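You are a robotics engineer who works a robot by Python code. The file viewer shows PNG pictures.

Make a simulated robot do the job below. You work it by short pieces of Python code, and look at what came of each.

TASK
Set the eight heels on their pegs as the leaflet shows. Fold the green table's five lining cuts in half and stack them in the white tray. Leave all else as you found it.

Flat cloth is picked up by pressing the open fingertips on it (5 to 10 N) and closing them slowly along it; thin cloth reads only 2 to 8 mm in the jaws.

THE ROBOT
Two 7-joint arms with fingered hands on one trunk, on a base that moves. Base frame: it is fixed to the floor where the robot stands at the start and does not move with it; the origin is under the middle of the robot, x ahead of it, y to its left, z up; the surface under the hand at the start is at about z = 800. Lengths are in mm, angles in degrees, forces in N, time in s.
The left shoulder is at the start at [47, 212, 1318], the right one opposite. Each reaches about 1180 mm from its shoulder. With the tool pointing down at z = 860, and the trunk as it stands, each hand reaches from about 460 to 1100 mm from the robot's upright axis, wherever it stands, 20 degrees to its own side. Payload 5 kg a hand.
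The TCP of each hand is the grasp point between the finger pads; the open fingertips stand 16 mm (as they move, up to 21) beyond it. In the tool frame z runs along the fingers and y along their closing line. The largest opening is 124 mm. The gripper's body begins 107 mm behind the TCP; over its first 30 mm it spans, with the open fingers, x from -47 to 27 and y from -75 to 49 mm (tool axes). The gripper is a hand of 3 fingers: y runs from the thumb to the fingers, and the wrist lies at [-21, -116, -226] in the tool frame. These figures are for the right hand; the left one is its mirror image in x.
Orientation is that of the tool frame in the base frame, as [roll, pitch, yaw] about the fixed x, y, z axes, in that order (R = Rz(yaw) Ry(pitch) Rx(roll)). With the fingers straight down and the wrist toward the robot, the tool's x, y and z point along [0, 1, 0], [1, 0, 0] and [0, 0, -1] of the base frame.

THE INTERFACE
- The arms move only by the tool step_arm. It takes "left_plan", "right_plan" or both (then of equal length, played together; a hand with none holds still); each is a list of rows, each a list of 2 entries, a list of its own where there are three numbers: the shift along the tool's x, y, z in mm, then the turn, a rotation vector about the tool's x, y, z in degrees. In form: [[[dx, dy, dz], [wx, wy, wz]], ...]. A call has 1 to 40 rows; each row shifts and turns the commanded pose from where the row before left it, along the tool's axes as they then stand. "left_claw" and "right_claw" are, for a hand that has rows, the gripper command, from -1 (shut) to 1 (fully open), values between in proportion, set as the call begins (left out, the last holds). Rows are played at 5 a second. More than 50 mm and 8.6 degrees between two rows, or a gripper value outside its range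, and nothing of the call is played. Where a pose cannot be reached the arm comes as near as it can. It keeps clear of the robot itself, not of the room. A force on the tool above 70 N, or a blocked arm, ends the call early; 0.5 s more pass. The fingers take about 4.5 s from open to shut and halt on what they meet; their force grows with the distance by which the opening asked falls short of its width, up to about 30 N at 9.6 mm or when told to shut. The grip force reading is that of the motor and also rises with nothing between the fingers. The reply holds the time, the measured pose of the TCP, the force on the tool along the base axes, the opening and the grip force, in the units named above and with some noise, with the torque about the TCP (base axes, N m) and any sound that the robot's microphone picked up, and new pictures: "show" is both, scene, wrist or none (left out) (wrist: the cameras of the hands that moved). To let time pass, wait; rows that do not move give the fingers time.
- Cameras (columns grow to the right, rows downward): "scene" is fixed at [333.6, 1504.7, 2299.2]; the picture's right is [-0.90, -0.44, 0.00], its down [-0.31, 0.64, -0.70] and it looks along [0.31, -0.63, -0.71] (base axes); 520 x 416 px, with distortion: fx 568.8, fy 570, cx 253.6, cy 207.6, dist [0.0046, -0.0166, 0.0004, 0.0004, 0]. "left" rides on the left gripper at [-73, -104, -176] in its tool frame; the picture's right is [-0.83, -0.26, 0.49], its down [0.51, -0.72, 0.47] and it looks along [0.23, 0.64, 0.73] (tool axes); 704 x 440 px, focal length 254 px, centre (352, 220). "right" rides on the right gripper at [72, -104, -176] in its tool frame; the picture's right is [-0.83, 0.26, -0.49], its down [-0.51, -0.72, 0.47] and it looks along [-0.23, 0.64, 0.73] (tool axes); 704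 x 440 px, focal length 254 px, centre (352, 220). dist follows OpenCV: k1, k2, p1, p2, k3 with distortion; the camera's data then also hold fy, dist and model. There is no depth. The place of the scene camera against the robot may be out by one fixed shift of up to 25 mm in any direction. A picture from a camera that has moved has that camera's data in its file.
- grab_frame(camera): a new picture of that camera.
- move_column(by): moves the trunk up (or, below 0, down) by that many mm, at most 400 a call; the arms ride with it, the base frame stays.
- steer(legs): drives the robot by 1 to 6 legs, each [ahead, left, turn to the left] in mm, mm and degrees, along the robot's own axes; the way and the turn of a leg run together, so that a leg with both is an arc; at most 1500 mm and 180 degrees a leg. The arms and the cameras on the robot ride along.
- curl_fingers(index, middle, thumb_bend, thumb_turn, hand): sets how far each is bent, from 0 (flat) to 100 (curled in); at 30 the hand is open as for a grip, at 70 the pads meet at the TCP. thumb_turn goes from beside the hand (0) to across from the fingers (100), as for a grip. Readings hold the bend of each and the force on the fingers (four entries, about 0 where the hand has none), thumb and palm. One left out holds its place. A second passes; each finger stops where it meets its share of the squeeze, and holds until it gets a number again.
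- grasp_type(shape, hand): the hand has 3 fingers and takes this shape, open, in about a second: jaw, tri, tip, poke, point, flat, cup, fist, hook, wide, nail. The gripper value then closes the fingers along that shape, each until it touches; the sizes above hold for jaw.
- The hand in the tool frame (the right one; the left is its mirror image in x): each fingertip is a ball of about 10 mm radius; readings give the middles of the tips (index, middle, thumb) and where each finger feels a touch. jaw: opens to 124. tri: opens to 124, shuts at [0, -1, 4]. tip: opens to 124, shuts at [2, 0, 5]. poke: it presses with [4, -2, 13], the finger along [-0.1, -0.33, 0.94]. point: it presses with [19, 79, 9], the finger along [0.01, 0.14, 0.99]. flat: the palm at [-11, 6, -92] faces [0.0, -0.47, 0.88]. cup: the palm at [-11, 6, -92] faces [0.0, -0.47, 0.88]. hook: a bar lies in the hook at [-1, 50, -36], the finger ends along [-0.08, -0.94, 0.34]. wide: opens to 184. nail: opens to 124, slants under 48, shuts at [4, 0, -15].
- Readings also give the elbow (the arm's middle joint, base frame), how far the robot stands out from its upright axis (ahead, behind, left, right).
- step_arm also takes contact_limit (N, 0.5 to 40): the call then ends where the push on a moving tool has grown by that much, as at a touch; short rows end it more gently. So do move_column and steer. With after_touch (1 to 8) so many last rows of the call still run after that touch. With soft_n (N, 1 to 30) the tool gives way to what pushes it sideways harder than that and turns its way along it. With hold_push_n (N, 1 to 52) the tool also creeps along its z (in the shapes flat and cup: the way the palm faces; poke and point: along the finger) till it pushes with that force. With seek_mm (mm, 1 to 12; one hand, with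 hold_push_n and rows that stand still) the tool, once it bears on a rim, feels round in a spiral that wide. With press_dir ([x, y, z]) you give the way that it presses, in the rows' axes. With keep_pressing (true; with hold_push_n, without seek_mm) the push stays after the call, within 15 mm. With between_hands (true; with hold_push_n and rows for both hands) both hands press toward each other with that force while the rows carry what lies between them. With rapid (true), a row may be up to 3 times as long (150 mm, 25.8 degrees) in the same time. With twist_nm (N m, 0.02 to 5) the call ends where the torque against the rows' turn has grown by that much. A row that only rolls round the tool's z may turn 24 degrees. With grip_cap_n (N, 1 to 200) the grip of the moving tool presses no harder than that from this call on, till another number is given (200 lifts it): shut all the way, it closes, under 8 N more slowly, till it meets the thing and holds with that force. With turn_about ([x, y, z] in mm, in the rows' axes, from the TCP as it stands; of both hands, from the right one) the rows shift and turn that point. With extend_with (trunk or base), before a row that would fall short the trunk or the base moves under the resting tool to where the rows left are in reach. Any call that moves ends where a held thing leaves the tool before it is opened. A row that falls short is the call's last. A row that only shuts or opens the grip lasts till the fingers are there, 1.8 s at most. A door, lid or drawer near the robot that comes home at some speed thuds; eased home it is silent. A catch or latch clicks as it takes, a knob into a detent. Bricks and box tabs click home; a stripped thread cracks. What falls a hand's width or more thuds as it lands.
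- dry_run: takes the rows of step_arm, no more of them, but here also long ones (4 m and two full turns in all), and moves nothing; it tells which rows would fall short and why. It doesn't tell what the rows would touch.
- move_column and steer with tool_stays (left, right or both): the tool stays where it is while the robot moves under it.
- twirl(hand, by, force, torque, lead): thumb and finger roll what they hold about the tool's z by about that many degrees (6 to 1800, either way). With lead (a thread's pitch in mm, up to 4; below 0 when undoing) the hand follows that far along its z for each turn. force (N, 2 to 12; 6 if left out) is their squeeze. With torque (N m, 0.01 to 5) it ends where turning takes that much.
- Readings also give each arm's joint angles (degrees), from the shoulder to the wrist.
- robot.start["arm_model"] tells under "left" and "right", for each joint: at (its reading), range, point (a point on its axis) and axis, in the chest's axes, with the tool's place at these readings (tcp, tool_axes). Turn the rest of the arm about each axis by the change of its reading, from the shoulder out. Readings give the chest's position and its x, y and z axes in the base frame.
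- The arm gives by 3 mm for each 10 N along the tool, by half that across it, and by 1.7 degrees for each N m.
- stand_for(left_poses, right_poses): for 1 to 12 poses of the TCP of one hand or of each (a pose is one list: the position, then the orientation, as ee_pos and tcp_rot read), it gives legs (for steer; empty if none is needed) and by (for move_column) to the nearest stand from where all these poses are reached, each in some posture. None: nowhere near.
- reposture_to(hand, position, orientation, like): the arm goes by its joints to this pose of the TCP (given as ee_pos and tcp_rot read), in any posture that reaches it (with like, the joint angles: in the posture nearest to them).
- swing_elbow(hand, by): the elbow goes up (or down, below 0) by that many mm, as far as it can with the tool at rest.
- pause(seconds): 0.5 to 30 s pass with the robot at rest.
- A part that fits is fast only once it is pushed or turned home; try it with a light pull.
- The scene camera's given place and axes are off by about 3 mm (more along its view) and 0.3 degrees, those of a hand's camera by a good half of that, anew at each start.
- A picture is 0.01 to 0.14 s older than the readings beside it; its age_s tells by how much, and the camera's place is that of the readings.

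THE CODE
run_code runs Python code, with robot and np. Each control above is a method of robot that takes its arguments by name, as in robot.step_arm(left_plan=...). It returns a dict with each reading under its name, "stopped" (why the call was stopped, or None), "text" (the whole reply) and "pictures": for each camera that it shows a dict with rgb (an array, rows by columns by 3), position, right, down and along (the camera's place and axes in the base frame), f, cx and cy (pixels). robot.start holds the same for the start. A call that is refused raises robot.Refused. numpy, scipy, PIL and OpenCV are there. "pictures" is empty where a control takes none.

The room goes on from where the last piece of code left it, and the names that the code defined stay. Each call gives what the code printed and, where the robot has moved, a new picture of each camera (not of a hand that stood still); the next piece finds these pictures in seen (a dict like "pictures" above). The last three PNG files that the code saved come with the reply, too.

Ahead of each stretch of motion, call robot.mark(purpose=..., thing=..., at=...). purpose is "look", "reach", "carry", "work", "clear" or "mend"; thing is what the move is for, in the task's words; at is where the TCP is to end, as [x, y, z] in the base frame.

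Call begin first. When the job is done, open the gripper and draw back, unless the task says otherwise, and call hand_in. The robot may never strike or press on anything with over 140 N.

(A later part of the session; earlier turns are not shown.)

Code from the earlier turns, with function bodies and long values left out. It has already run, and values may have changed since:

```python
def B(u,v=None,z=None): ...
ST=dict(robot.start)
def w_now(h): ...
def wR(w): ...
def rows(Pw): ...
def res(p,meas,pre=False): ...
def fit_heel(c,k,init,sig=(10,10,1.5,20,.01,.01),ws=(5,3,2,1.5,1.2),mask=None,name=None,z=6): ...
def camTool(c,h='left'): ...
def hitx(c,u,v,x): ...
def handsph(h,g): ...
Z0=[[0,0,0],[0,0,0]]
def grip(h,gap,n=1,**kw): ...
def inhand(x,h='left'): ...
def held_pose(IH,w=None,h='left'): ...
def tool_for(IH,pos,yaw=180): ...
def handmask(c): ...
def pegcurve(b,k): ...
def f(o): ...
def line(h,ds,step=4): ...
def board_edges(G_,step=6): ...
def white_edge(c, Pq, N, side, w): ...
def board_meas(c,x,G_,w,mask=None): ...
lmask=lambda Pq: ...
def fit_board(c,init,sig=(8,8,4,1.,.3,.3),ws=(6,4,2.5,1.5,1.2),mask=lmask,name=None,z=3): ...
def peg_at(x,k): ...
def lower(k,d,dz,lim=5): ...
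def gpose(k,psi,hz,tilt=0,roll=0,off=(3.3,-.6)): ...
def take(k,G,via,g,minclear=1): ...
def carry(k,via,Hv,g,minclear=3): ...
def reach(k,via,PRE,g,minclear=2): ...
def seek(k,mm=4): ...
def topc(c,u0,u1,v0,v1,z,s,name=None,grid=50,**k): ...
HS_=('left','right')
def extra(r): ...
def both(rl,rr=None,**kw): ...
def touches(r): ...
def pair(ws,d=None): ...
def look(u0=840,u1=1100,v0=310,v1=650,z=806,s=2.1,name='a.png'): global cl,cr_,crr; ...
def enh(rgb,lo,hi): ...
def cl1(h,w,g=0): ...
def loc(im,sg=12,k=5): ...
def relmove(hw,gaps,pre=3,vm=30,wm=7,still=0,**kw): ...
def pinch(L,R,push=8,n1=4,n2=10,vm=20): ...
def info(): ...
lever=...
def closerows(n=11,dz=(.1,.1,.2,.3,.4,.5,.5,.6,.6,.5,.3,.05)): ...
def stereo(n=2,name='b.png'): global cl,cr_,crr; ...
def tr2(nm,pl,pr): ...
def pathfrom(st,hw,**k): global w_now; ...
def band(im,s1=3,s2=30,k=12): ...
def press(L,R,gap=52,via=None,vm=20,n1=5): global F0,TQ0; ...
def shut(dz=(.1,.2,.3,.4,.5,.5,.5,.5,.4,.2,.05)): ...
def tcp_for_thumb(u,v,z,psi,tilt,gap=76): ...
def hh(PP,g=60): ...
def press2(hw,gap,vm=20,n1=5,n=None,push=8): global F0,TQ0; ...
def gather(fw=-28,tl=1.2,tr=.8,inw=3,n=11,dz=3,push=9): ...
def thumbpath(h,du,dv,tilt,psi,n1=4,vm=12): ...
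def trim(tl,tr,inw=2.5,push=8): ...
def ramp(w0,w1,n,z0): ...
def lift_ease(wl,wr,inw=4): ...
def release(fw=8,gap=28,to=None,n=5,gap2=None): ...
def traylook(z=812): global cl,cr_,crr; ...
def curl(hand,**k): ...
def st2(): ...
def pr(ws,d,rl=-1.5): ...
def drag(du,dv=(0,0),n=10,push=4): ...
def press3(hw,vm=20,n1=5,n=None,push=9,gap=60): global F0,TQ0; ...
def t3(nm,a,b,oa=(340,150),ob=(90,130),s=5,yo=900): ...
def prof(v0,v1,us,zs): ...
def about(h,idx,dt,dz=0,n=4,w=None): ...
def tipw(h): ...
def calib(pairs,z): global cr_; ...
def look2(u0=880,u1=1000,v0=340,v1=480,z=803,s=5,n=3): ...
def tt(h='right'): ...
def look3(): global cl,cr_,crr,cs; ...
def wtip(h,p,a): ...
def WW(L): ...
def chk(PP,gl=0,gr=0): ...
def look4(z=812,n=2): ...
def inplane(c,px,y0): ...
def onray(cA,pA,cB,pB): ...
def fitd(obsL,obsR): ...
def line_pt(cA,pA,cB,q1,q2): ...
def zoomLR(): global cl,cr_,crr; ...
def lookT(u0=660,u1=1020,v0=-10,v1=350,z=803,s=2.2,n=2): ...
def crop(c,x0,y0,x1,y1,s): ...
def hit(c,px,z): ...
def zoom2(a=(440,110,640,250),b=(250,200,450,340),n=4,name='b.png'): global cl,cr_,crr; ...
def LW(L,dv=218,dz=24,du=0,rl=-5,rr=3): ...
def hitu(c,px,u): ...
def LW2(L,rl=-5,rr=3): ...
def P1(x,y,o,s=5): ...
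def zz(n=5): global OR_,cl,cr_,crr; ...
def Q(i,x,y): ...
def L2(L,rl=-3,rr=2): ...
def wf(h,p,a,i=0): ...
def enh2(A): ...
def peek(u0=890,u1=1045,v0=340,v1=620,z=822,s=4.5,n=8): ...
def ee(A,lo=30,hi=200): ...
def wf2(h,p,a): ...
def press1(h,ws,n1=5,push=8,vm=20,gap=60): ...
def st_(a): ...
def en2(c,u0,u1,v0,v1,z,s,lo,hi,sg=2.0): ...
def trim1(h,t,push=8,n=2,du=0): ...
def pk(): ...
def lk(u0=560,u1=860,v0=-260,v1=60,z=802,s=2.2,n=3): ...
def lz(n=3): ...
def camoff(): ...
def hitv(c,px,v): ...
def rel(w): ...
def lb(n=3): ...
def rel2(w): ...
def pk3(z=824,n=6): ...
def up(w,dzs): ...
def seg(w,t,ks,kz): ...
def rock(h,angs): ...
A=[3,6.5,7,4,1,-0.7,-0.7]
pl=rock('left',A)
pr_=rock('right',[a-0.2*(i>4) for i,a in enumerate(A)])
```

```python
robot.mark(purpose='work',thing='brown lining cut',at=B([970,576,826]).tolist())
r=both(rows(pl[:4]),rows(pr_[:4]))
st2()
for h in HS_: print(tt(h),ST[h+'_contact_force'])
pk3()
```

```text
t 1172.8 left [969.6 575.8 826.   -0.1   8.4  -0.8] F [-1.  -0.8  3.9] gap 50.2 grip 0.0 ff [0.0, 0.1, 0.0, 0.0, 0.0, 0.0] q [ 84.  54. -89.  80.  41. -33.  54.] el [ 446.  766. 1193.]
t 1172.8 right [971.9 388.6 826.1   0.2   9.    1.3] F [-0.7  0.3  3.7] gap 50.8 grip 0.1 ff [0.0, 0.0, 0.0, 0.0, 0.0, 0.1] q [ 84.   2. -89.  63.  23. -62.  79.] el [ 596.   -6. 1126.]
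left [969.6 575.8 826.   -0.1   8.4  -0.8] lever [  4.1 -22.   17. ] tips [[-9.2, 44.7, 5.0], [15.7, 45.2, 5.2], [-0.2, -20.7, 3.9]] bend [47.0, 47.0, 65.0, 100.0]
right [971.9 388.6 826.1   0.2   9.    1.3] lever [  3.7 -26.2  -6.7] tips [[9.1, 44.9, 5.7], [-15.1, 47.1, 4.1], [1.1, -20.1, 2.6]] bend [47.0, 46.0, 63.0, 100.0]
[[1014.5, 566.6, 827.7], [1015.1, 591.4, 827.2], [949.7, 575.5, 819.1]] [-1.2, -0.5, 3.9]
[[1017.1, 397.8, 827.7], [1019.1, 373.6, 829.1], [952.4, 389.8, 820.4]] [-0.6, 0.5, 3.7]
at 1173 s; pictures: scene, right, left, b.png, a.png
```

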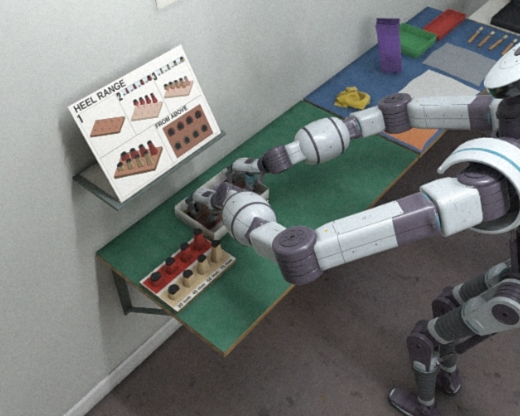

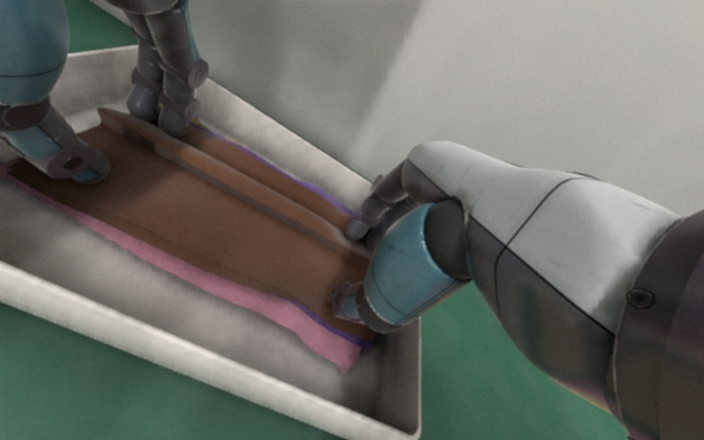

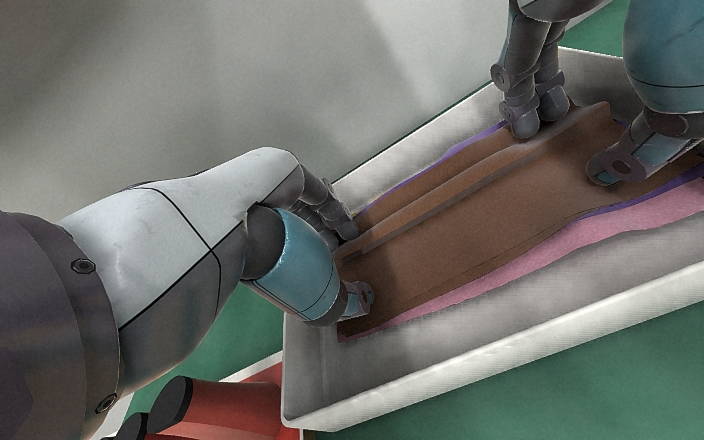

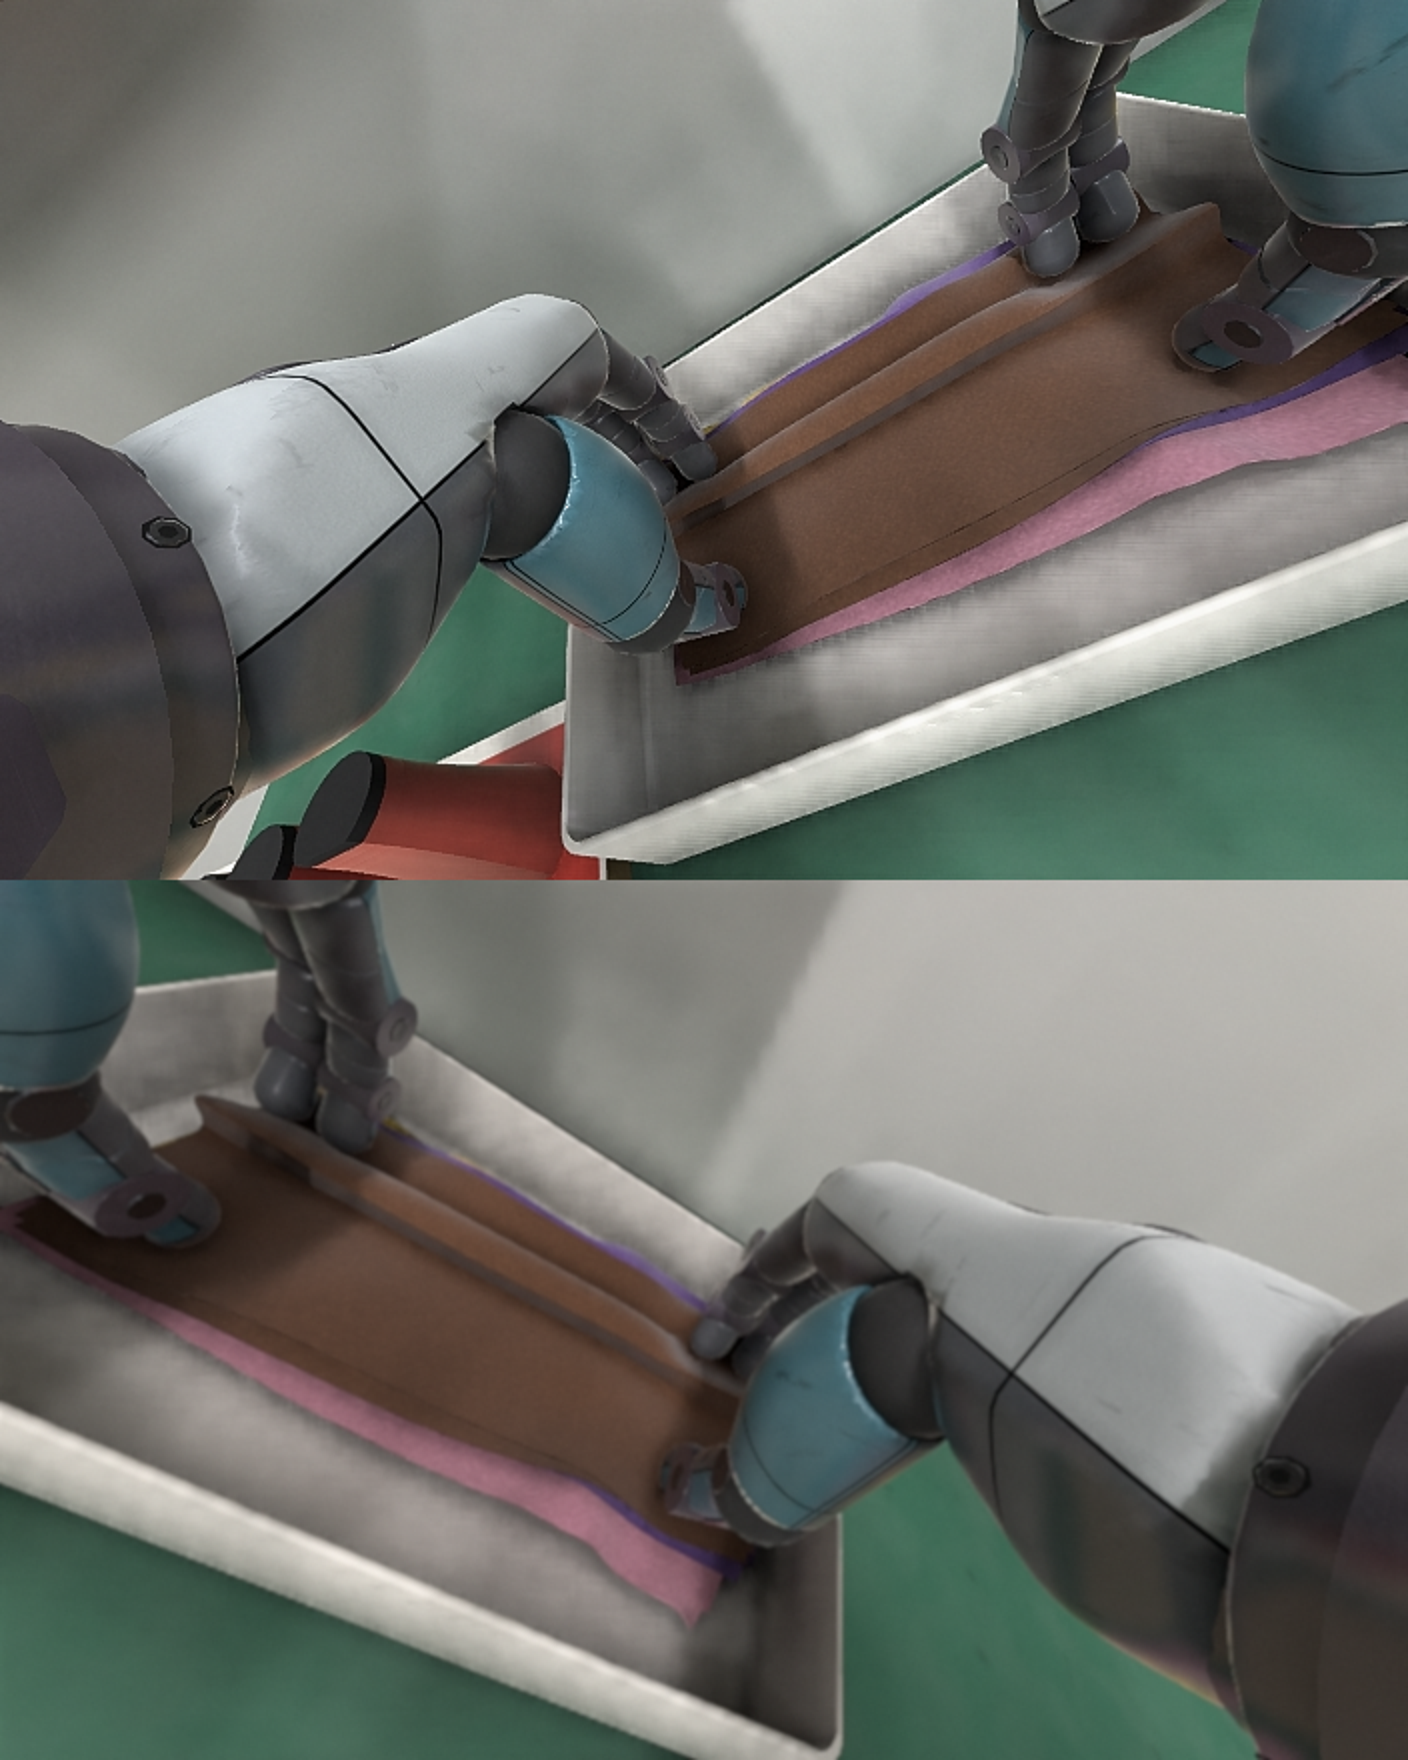

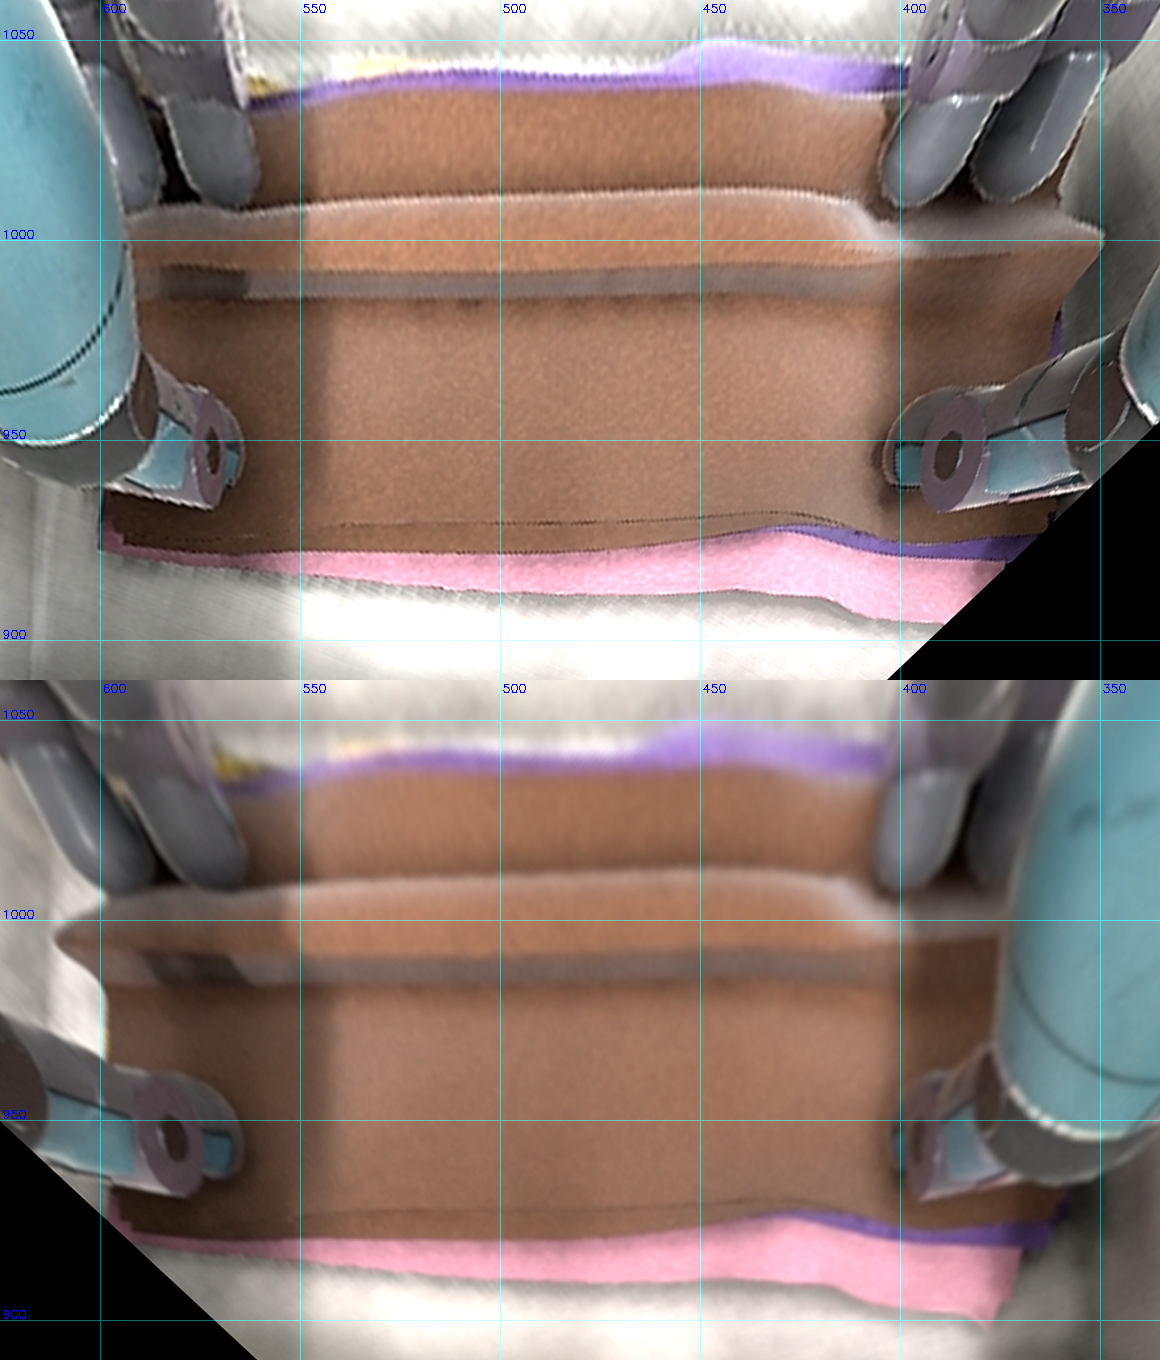

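```python
robot.mark(purpose='work',thing='brown lining cut',at=B([970,576,823.5]).tolist())
curl('left',index=53,middle=53)
curl('right',index=53,middle=52)
wl=w_now('left');wr=w_now('right')
pl2=rock('left',[-3,-6,(1.0-wl[4]),(1.0-wl[4])]);pr2=rock('right',[-3,-6,(1.3-wr[4]),(1.3-wr[4])])
r=both(rows(pl2),rows(pr2))
st2()
for h in HS_: print(tt(h),ST[h+'_contact_force'])
pk3()
```

```text
t 1175.7 left [971.5 575.3 823.7  -0.    1.2  -0.8] F [-0.   0.1  5.2] gap 41.2 grip 0.1 ff [0.0, 0.0, 0.0, 0.1, 0.0, 0.1] q [ 89.  51. -93.  76.  56. -37.  43.] el [ 469.  751. 1208.]
t 1175.7 right [972.8 388.4 823.6   0.1   1.8   1.4] F [0.4 0.2 5.7] gap 41.5 grip 0.1 ff [0.1, 0.0, 0.1, 0.1, 0.1, 0.0] q [ 85.   0. -87.  58.  32. -62.  72.] el [ 598.    9. 1132.]
left [971.5 575.3 823.7  -0.    1.2  -0.8] lever [ 5.4 -7.3 21.1] tips [[-9.2, 36.2, 4.4], [15.5, 36.4, 4.6], [-0.3, -18.5, 4.6]] bend [53.0, 53.0, 65.0, 100.0]
right [972.8 388.4 823.6   0.1   1.8   1.4] lever [ 5.7 -3.  -2.6] tips [[8.9, 36.0, 4.9], [-14.8, 37.7, 5.4], [1.1, -20.1, 2.6]] bend [53.0, 52.0, 63.0, 100.0]
[[1007.7, 566.0, 820.2], [1007.9, 590.7, 819.6], [953.1, 574.9, 818.7]] [0.0, 0.1, 5.2]
[[1008.9, 397.5, 820.1], [1010.6, 373.8, 819.0], [952.8, 389.6, 820.4]] [0.4, 0.1, 5.7]
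at 1176 s; pictures: scene, right, left, b.png, a.png
```

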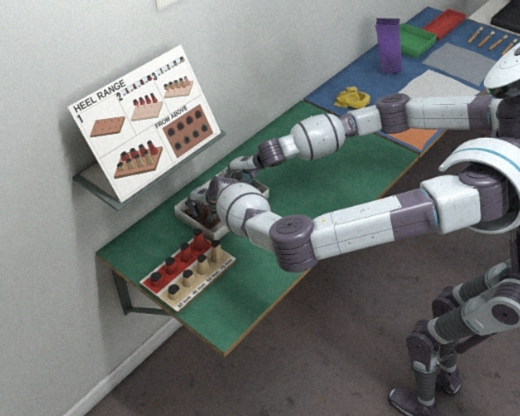

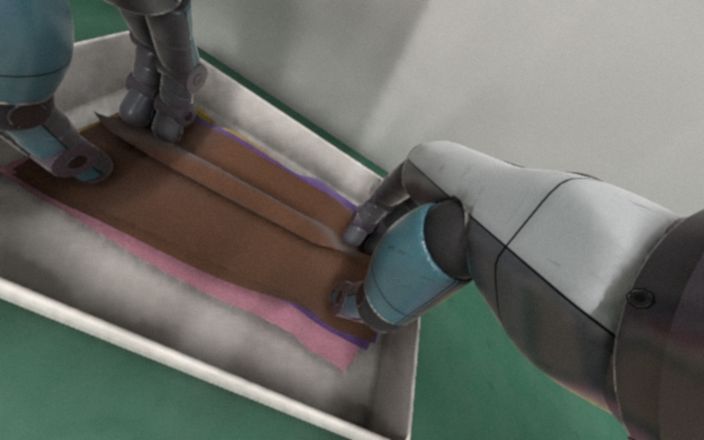

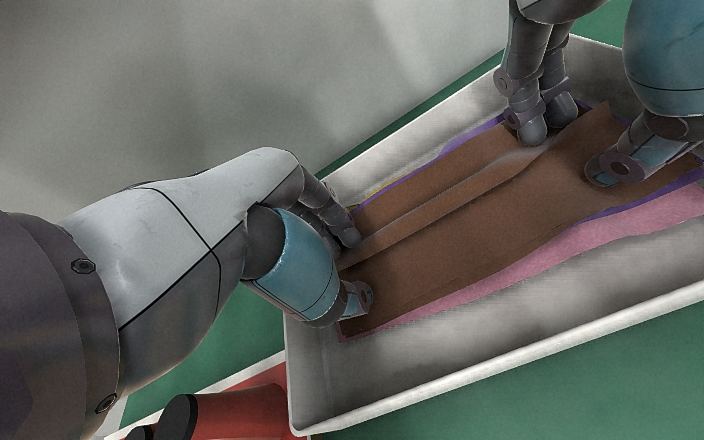

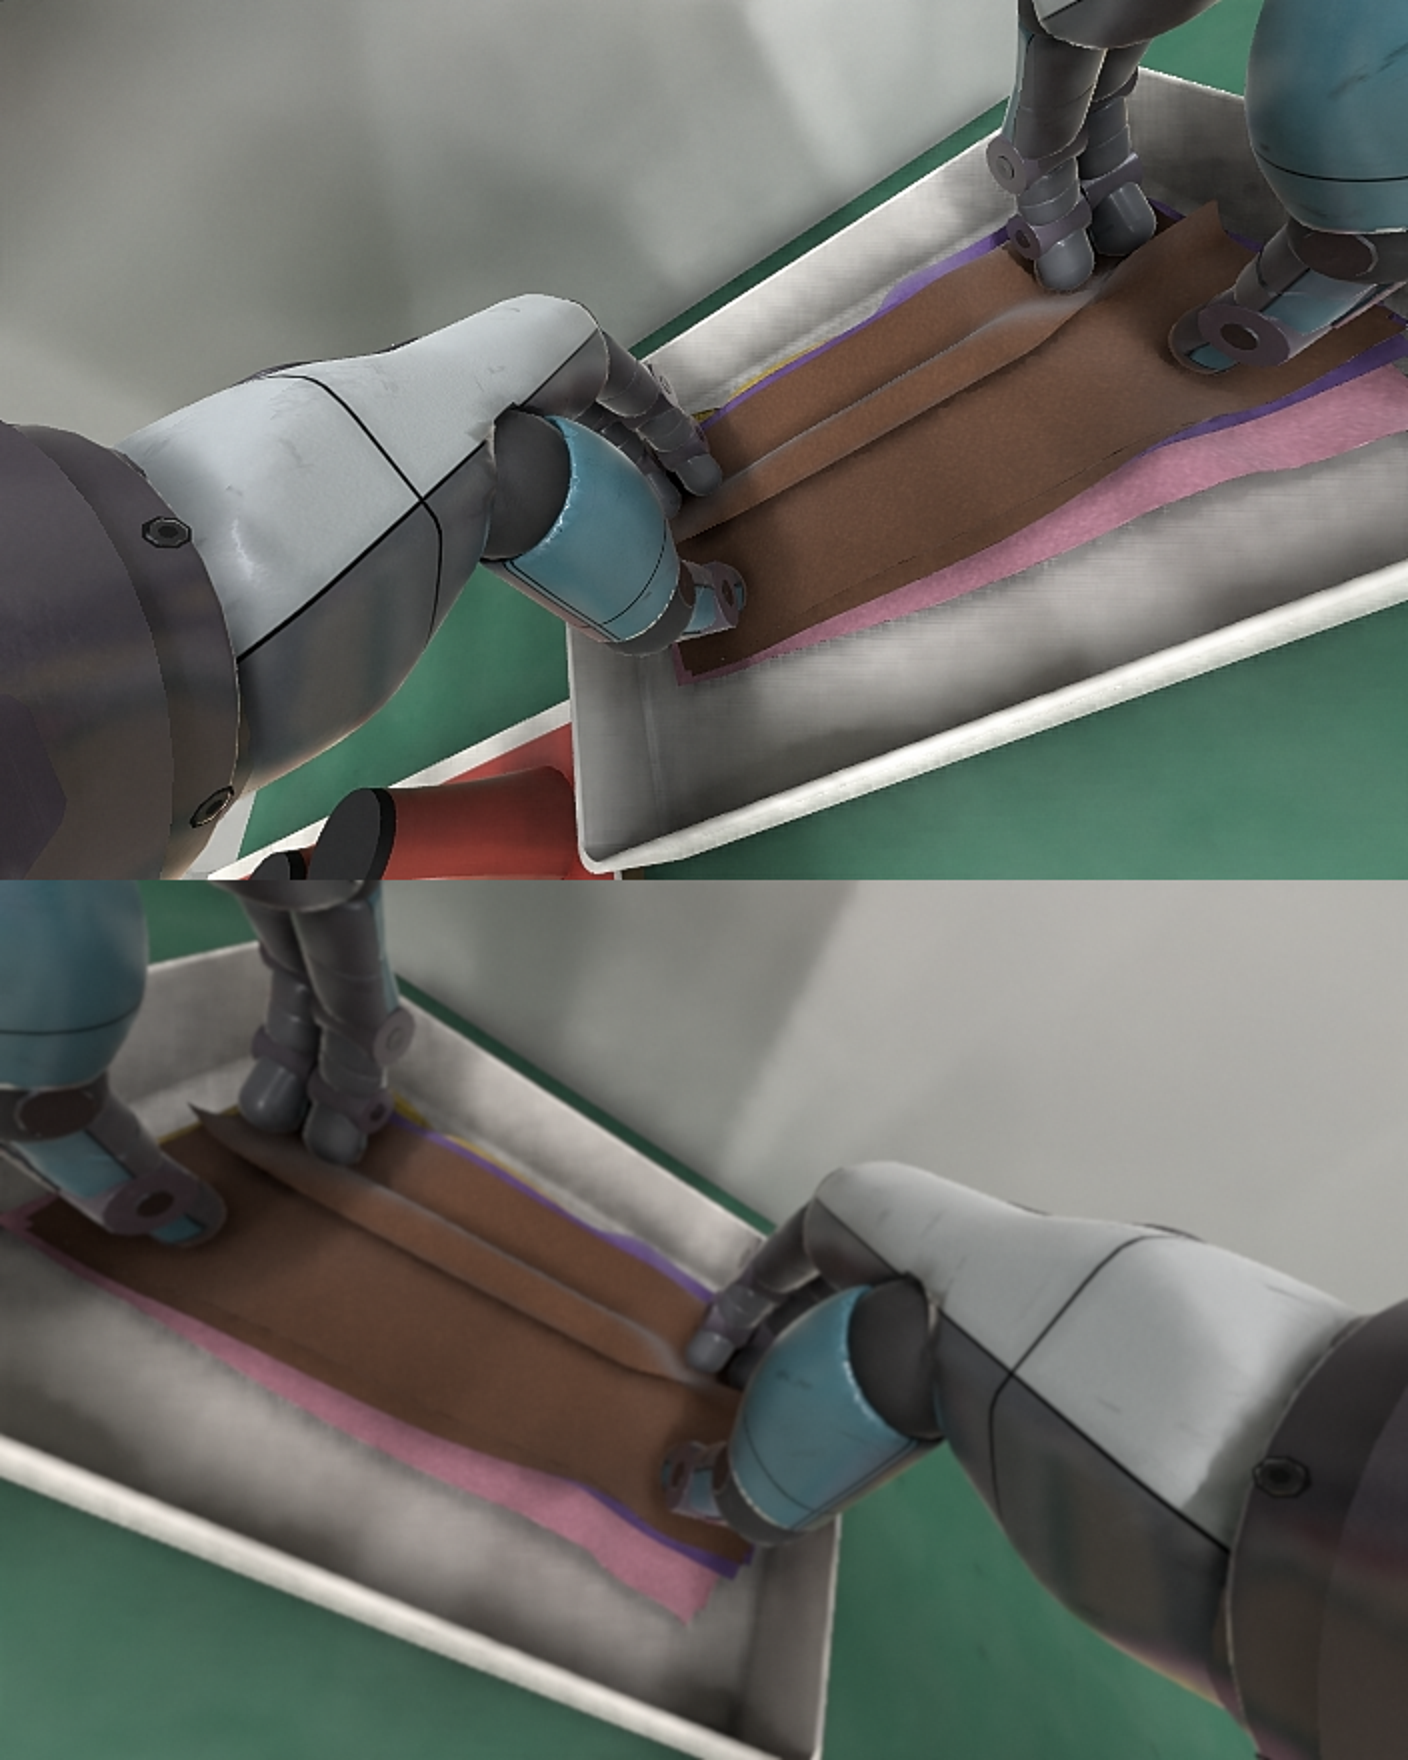

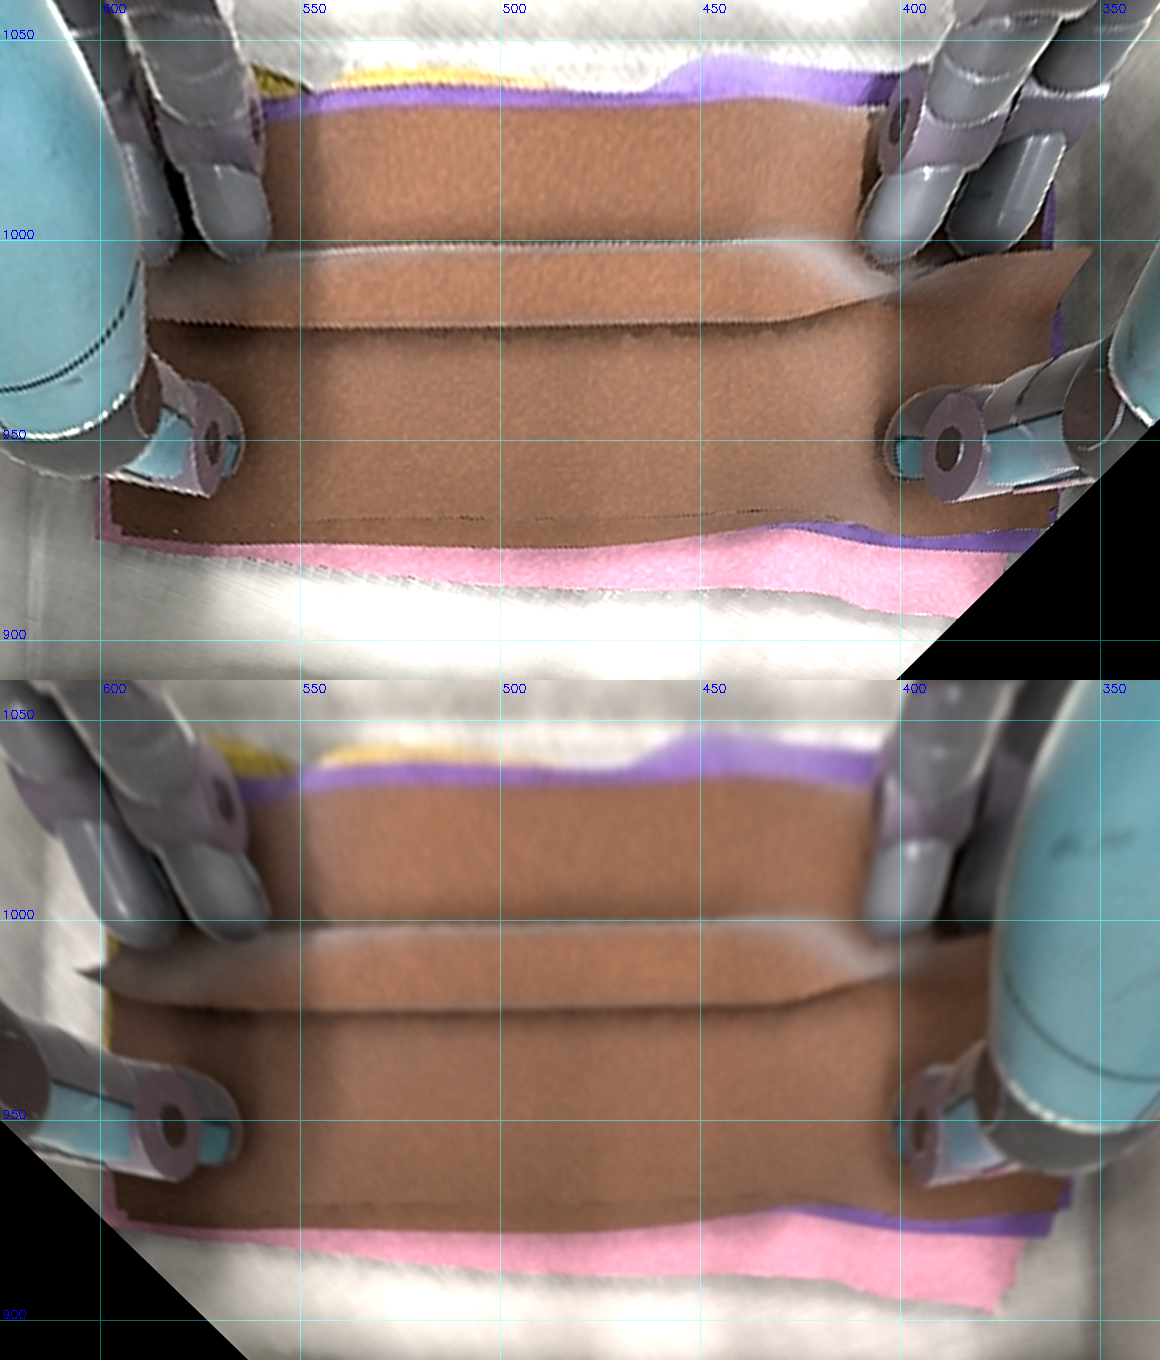

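```python
r=both(rows(rock('left',[-0.7,-0.7])),rows(rock('right',[-0.6,-0.6])))
print([lever(h) for h in HS_])
curl('left',thumb_bend=54)
curl('right',thumb_bend=54)
st2()
for h in HS_: print(tt(h),ST[h+'_contact_force'])
pk3()
```

```text
t 1176.6 left [971.3 575.1 823.6  -0.    0.8  -0.7] F [0.7 0.6 5.7] gap 41.2 grip 0.0 ff [0.1, 0.0, 0.0, 0.1, 0.0, 0.0] q [ 89.  51. -93.  76.  56. -37.  43.] el [ 470.  750. 1208.]
t 1176.6 right [973.  388.4 823.6   0.1   1.3   1.4] F [0.2 0.6 5.7] gap 41.5 grip 0.1 ff [0.0, 0.1, 0.0, 0.0, 0.1, 0.0] q [ 85.   0. -87.  58.  33. -62.  71.] el [ 598.   10. 1132.]
[array([ 5.9, 11.4,  9.9]), array([ 5.7, 15.7,  2.2])]
left [971.5 575.4 823.1  -0.1   0.9  -0.8] lever [ 4.3 26.4 18.8] tips [[-9.2, 36.2, 4.4], [15.5, 36.4, 4.6], [0.3, -35.0, 3.8]] bend [53.0, 53.0, 55.0, 100.0]
right [973.7 388.3 823.    0.1   1.3   1.4] lever [ 5.  15.   5.9] tips [[8.9, 36.0, 4.9], [-15.0, 36.6, 5.0], [-1.3, -33.4, 2.2]] bend [53.0, 52.0, 55.0, 100.0]
[[1007.8, 566.1, 819.4], [1008.0, 590.8, 818.9], [936.6, 575.7, 818.7]] [0.1, -0.7, 4.1]
[[1009.8, 397.3, 819.1], [1010.5, 373.4, 818.5], [940.4, 387.0, 820.0]] [0.8, 0.0, 5.0]
at 1178 s; pictures: scene, right, left, b.png, a.png
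```

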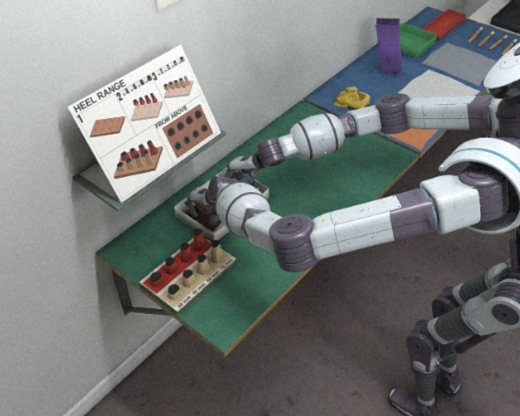

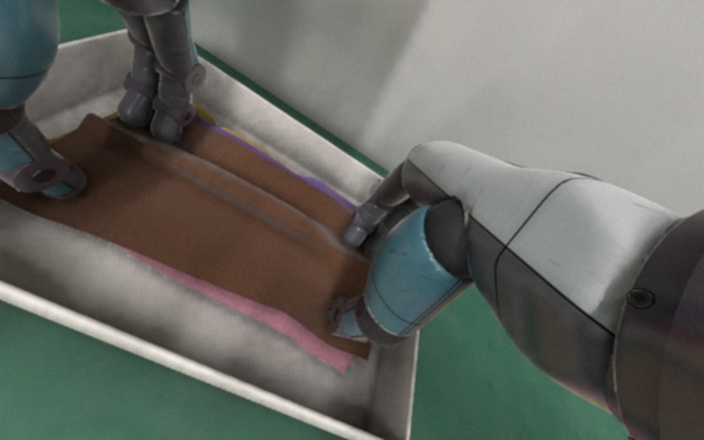

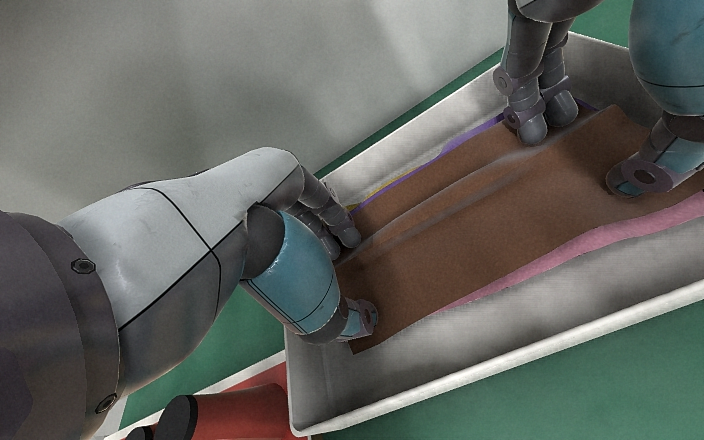

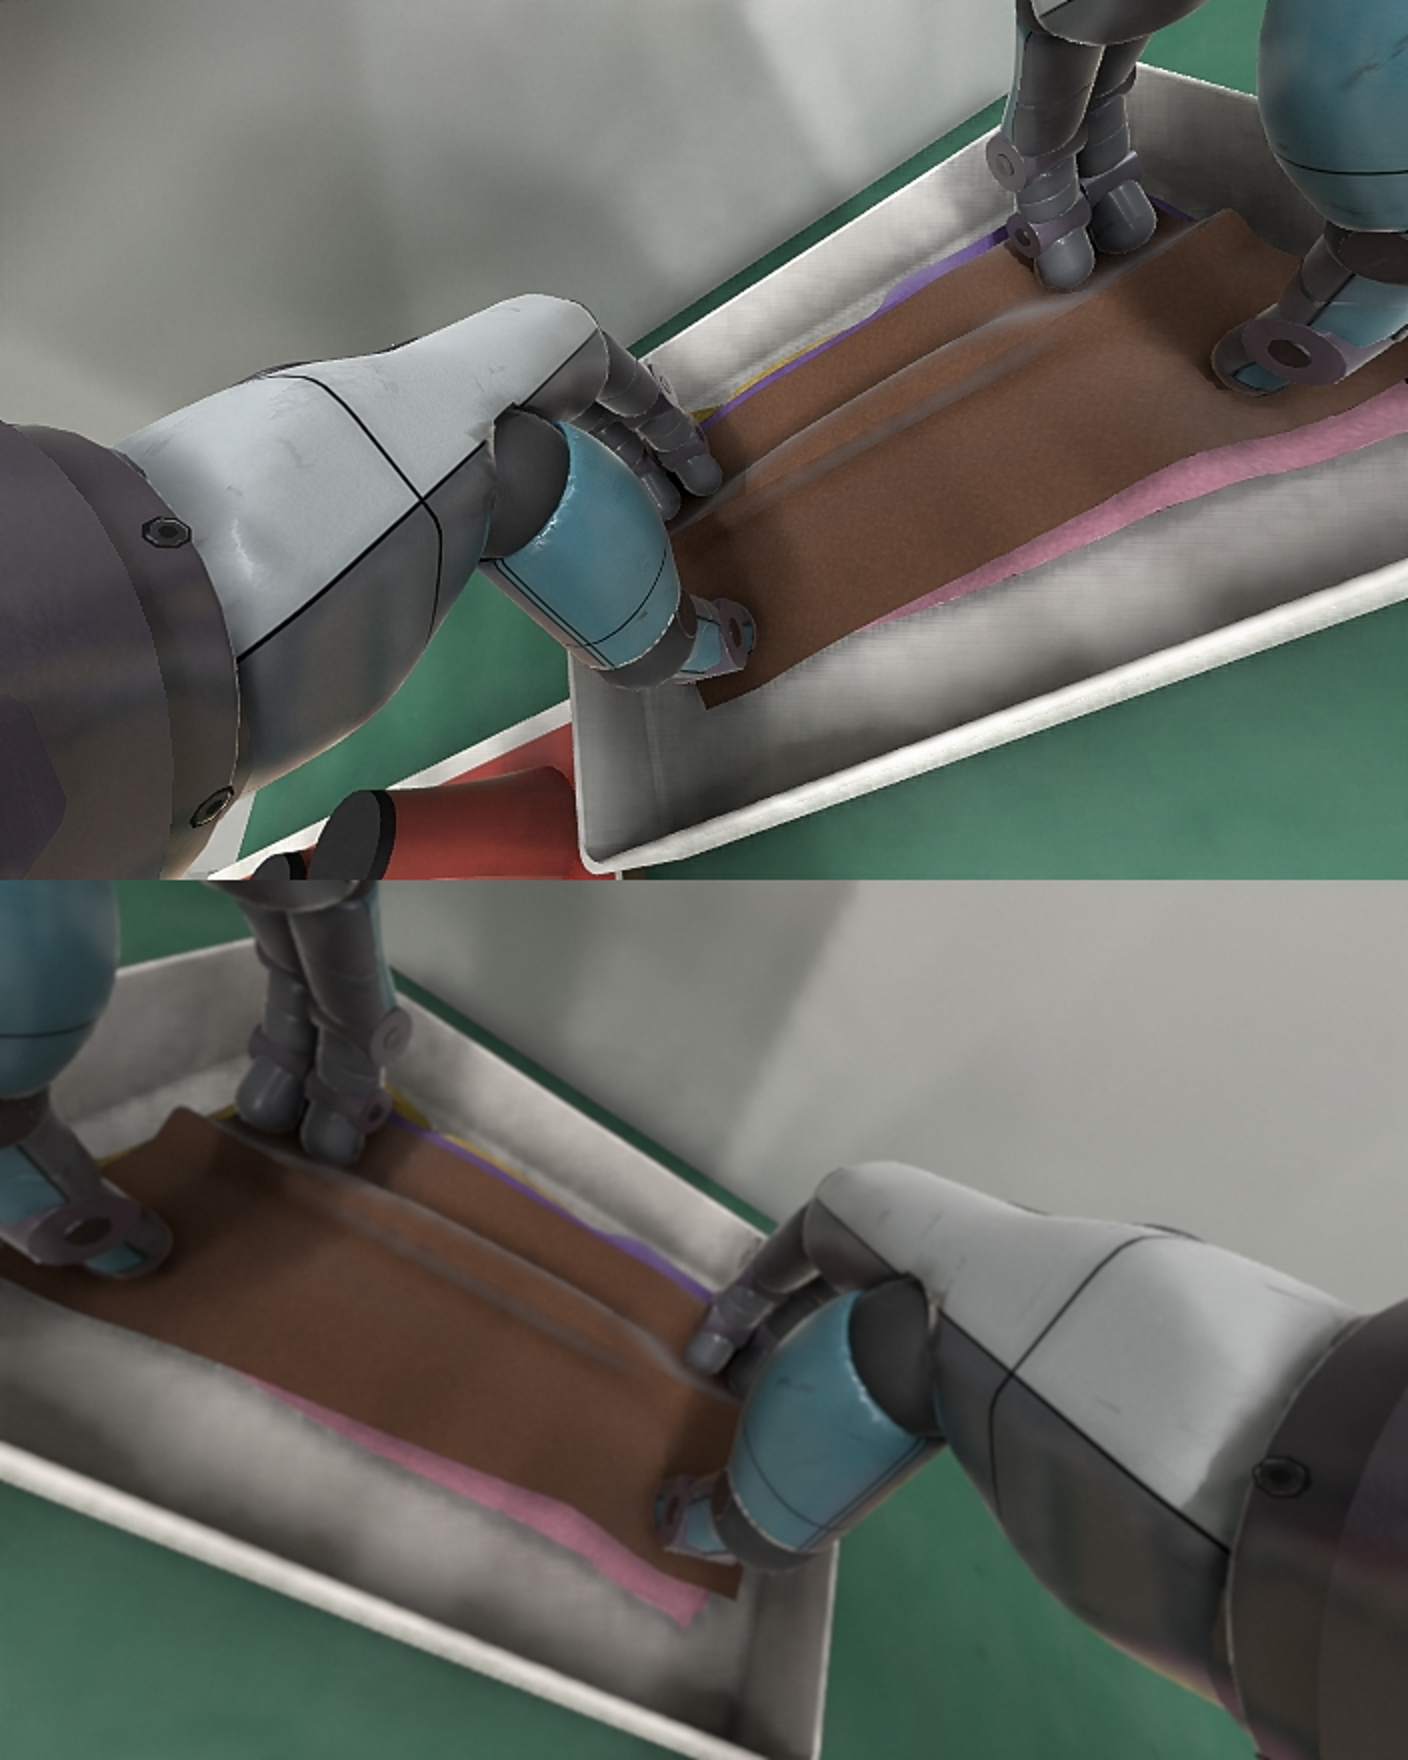

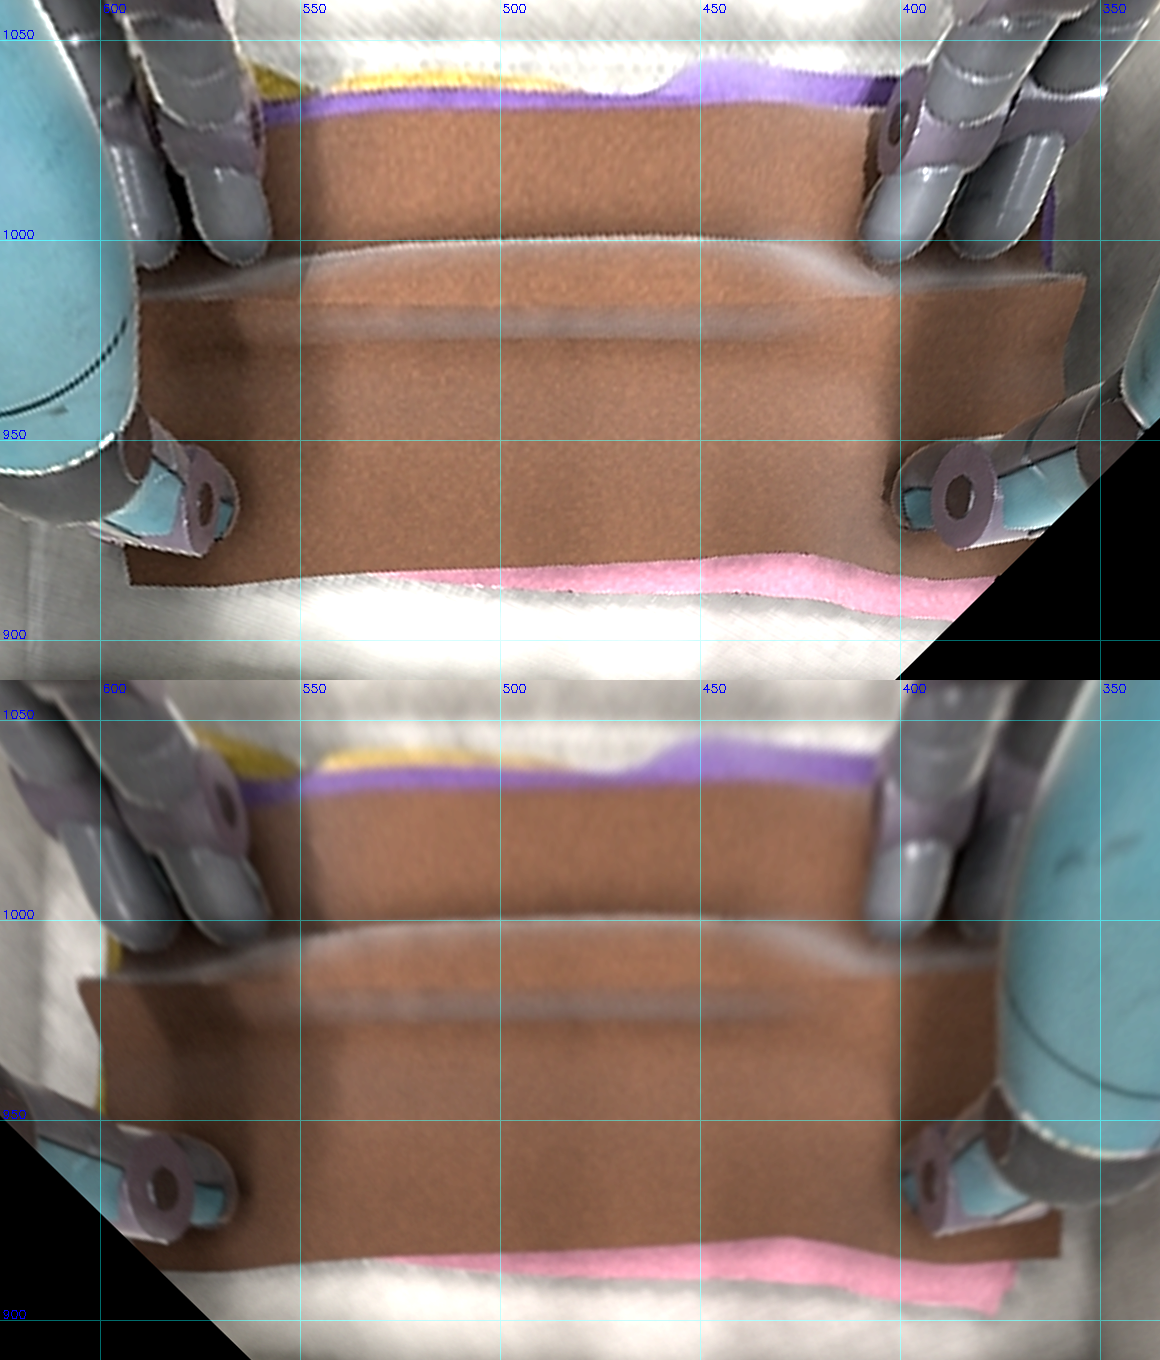

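```python
curl('left',thumb_bend=49)
curl('right',thumb_bend=47)
st2()
for h in HS_: print(tt(h),ST[h+'_contact_force'])
pk3()
```

```text
left [971.5 575.4 823.1  -0.1   0.9  -0.8] lever [ 4.2 21.9 10.5] tips [[-9.2, 36.2, 4.4], [15.5, 36.4, 4.6], [2.0, -43.0, 3.5]] bend [53.0, 53.0, 50.0, 100.0]
right [973.6 388.3 822.5   0.1   1.5   1.3] lever [ 4.4 36.9  2.4] tips [[8.9, 36.0, 4.9], [-14.9, 37.3, 4.1], [-3.1, -45.7, 2.9]] bend [53.0, 52.0, 49.0, 100.0]
[[1007.8, 566.1, 819.4], [1008.0, 590.8, 818.9], [928.6, 577.4, 818.9]] [0.3, -0.5, 4.0]
[[1009.7, 397.4, 818.7], [1011.0, 373.6, 819.0], [928.0, 385.2, 818.3]] [0.3, 0.0, 4.4]
at 1180 s; pictures: scene, right, left, b.png, a.png
```

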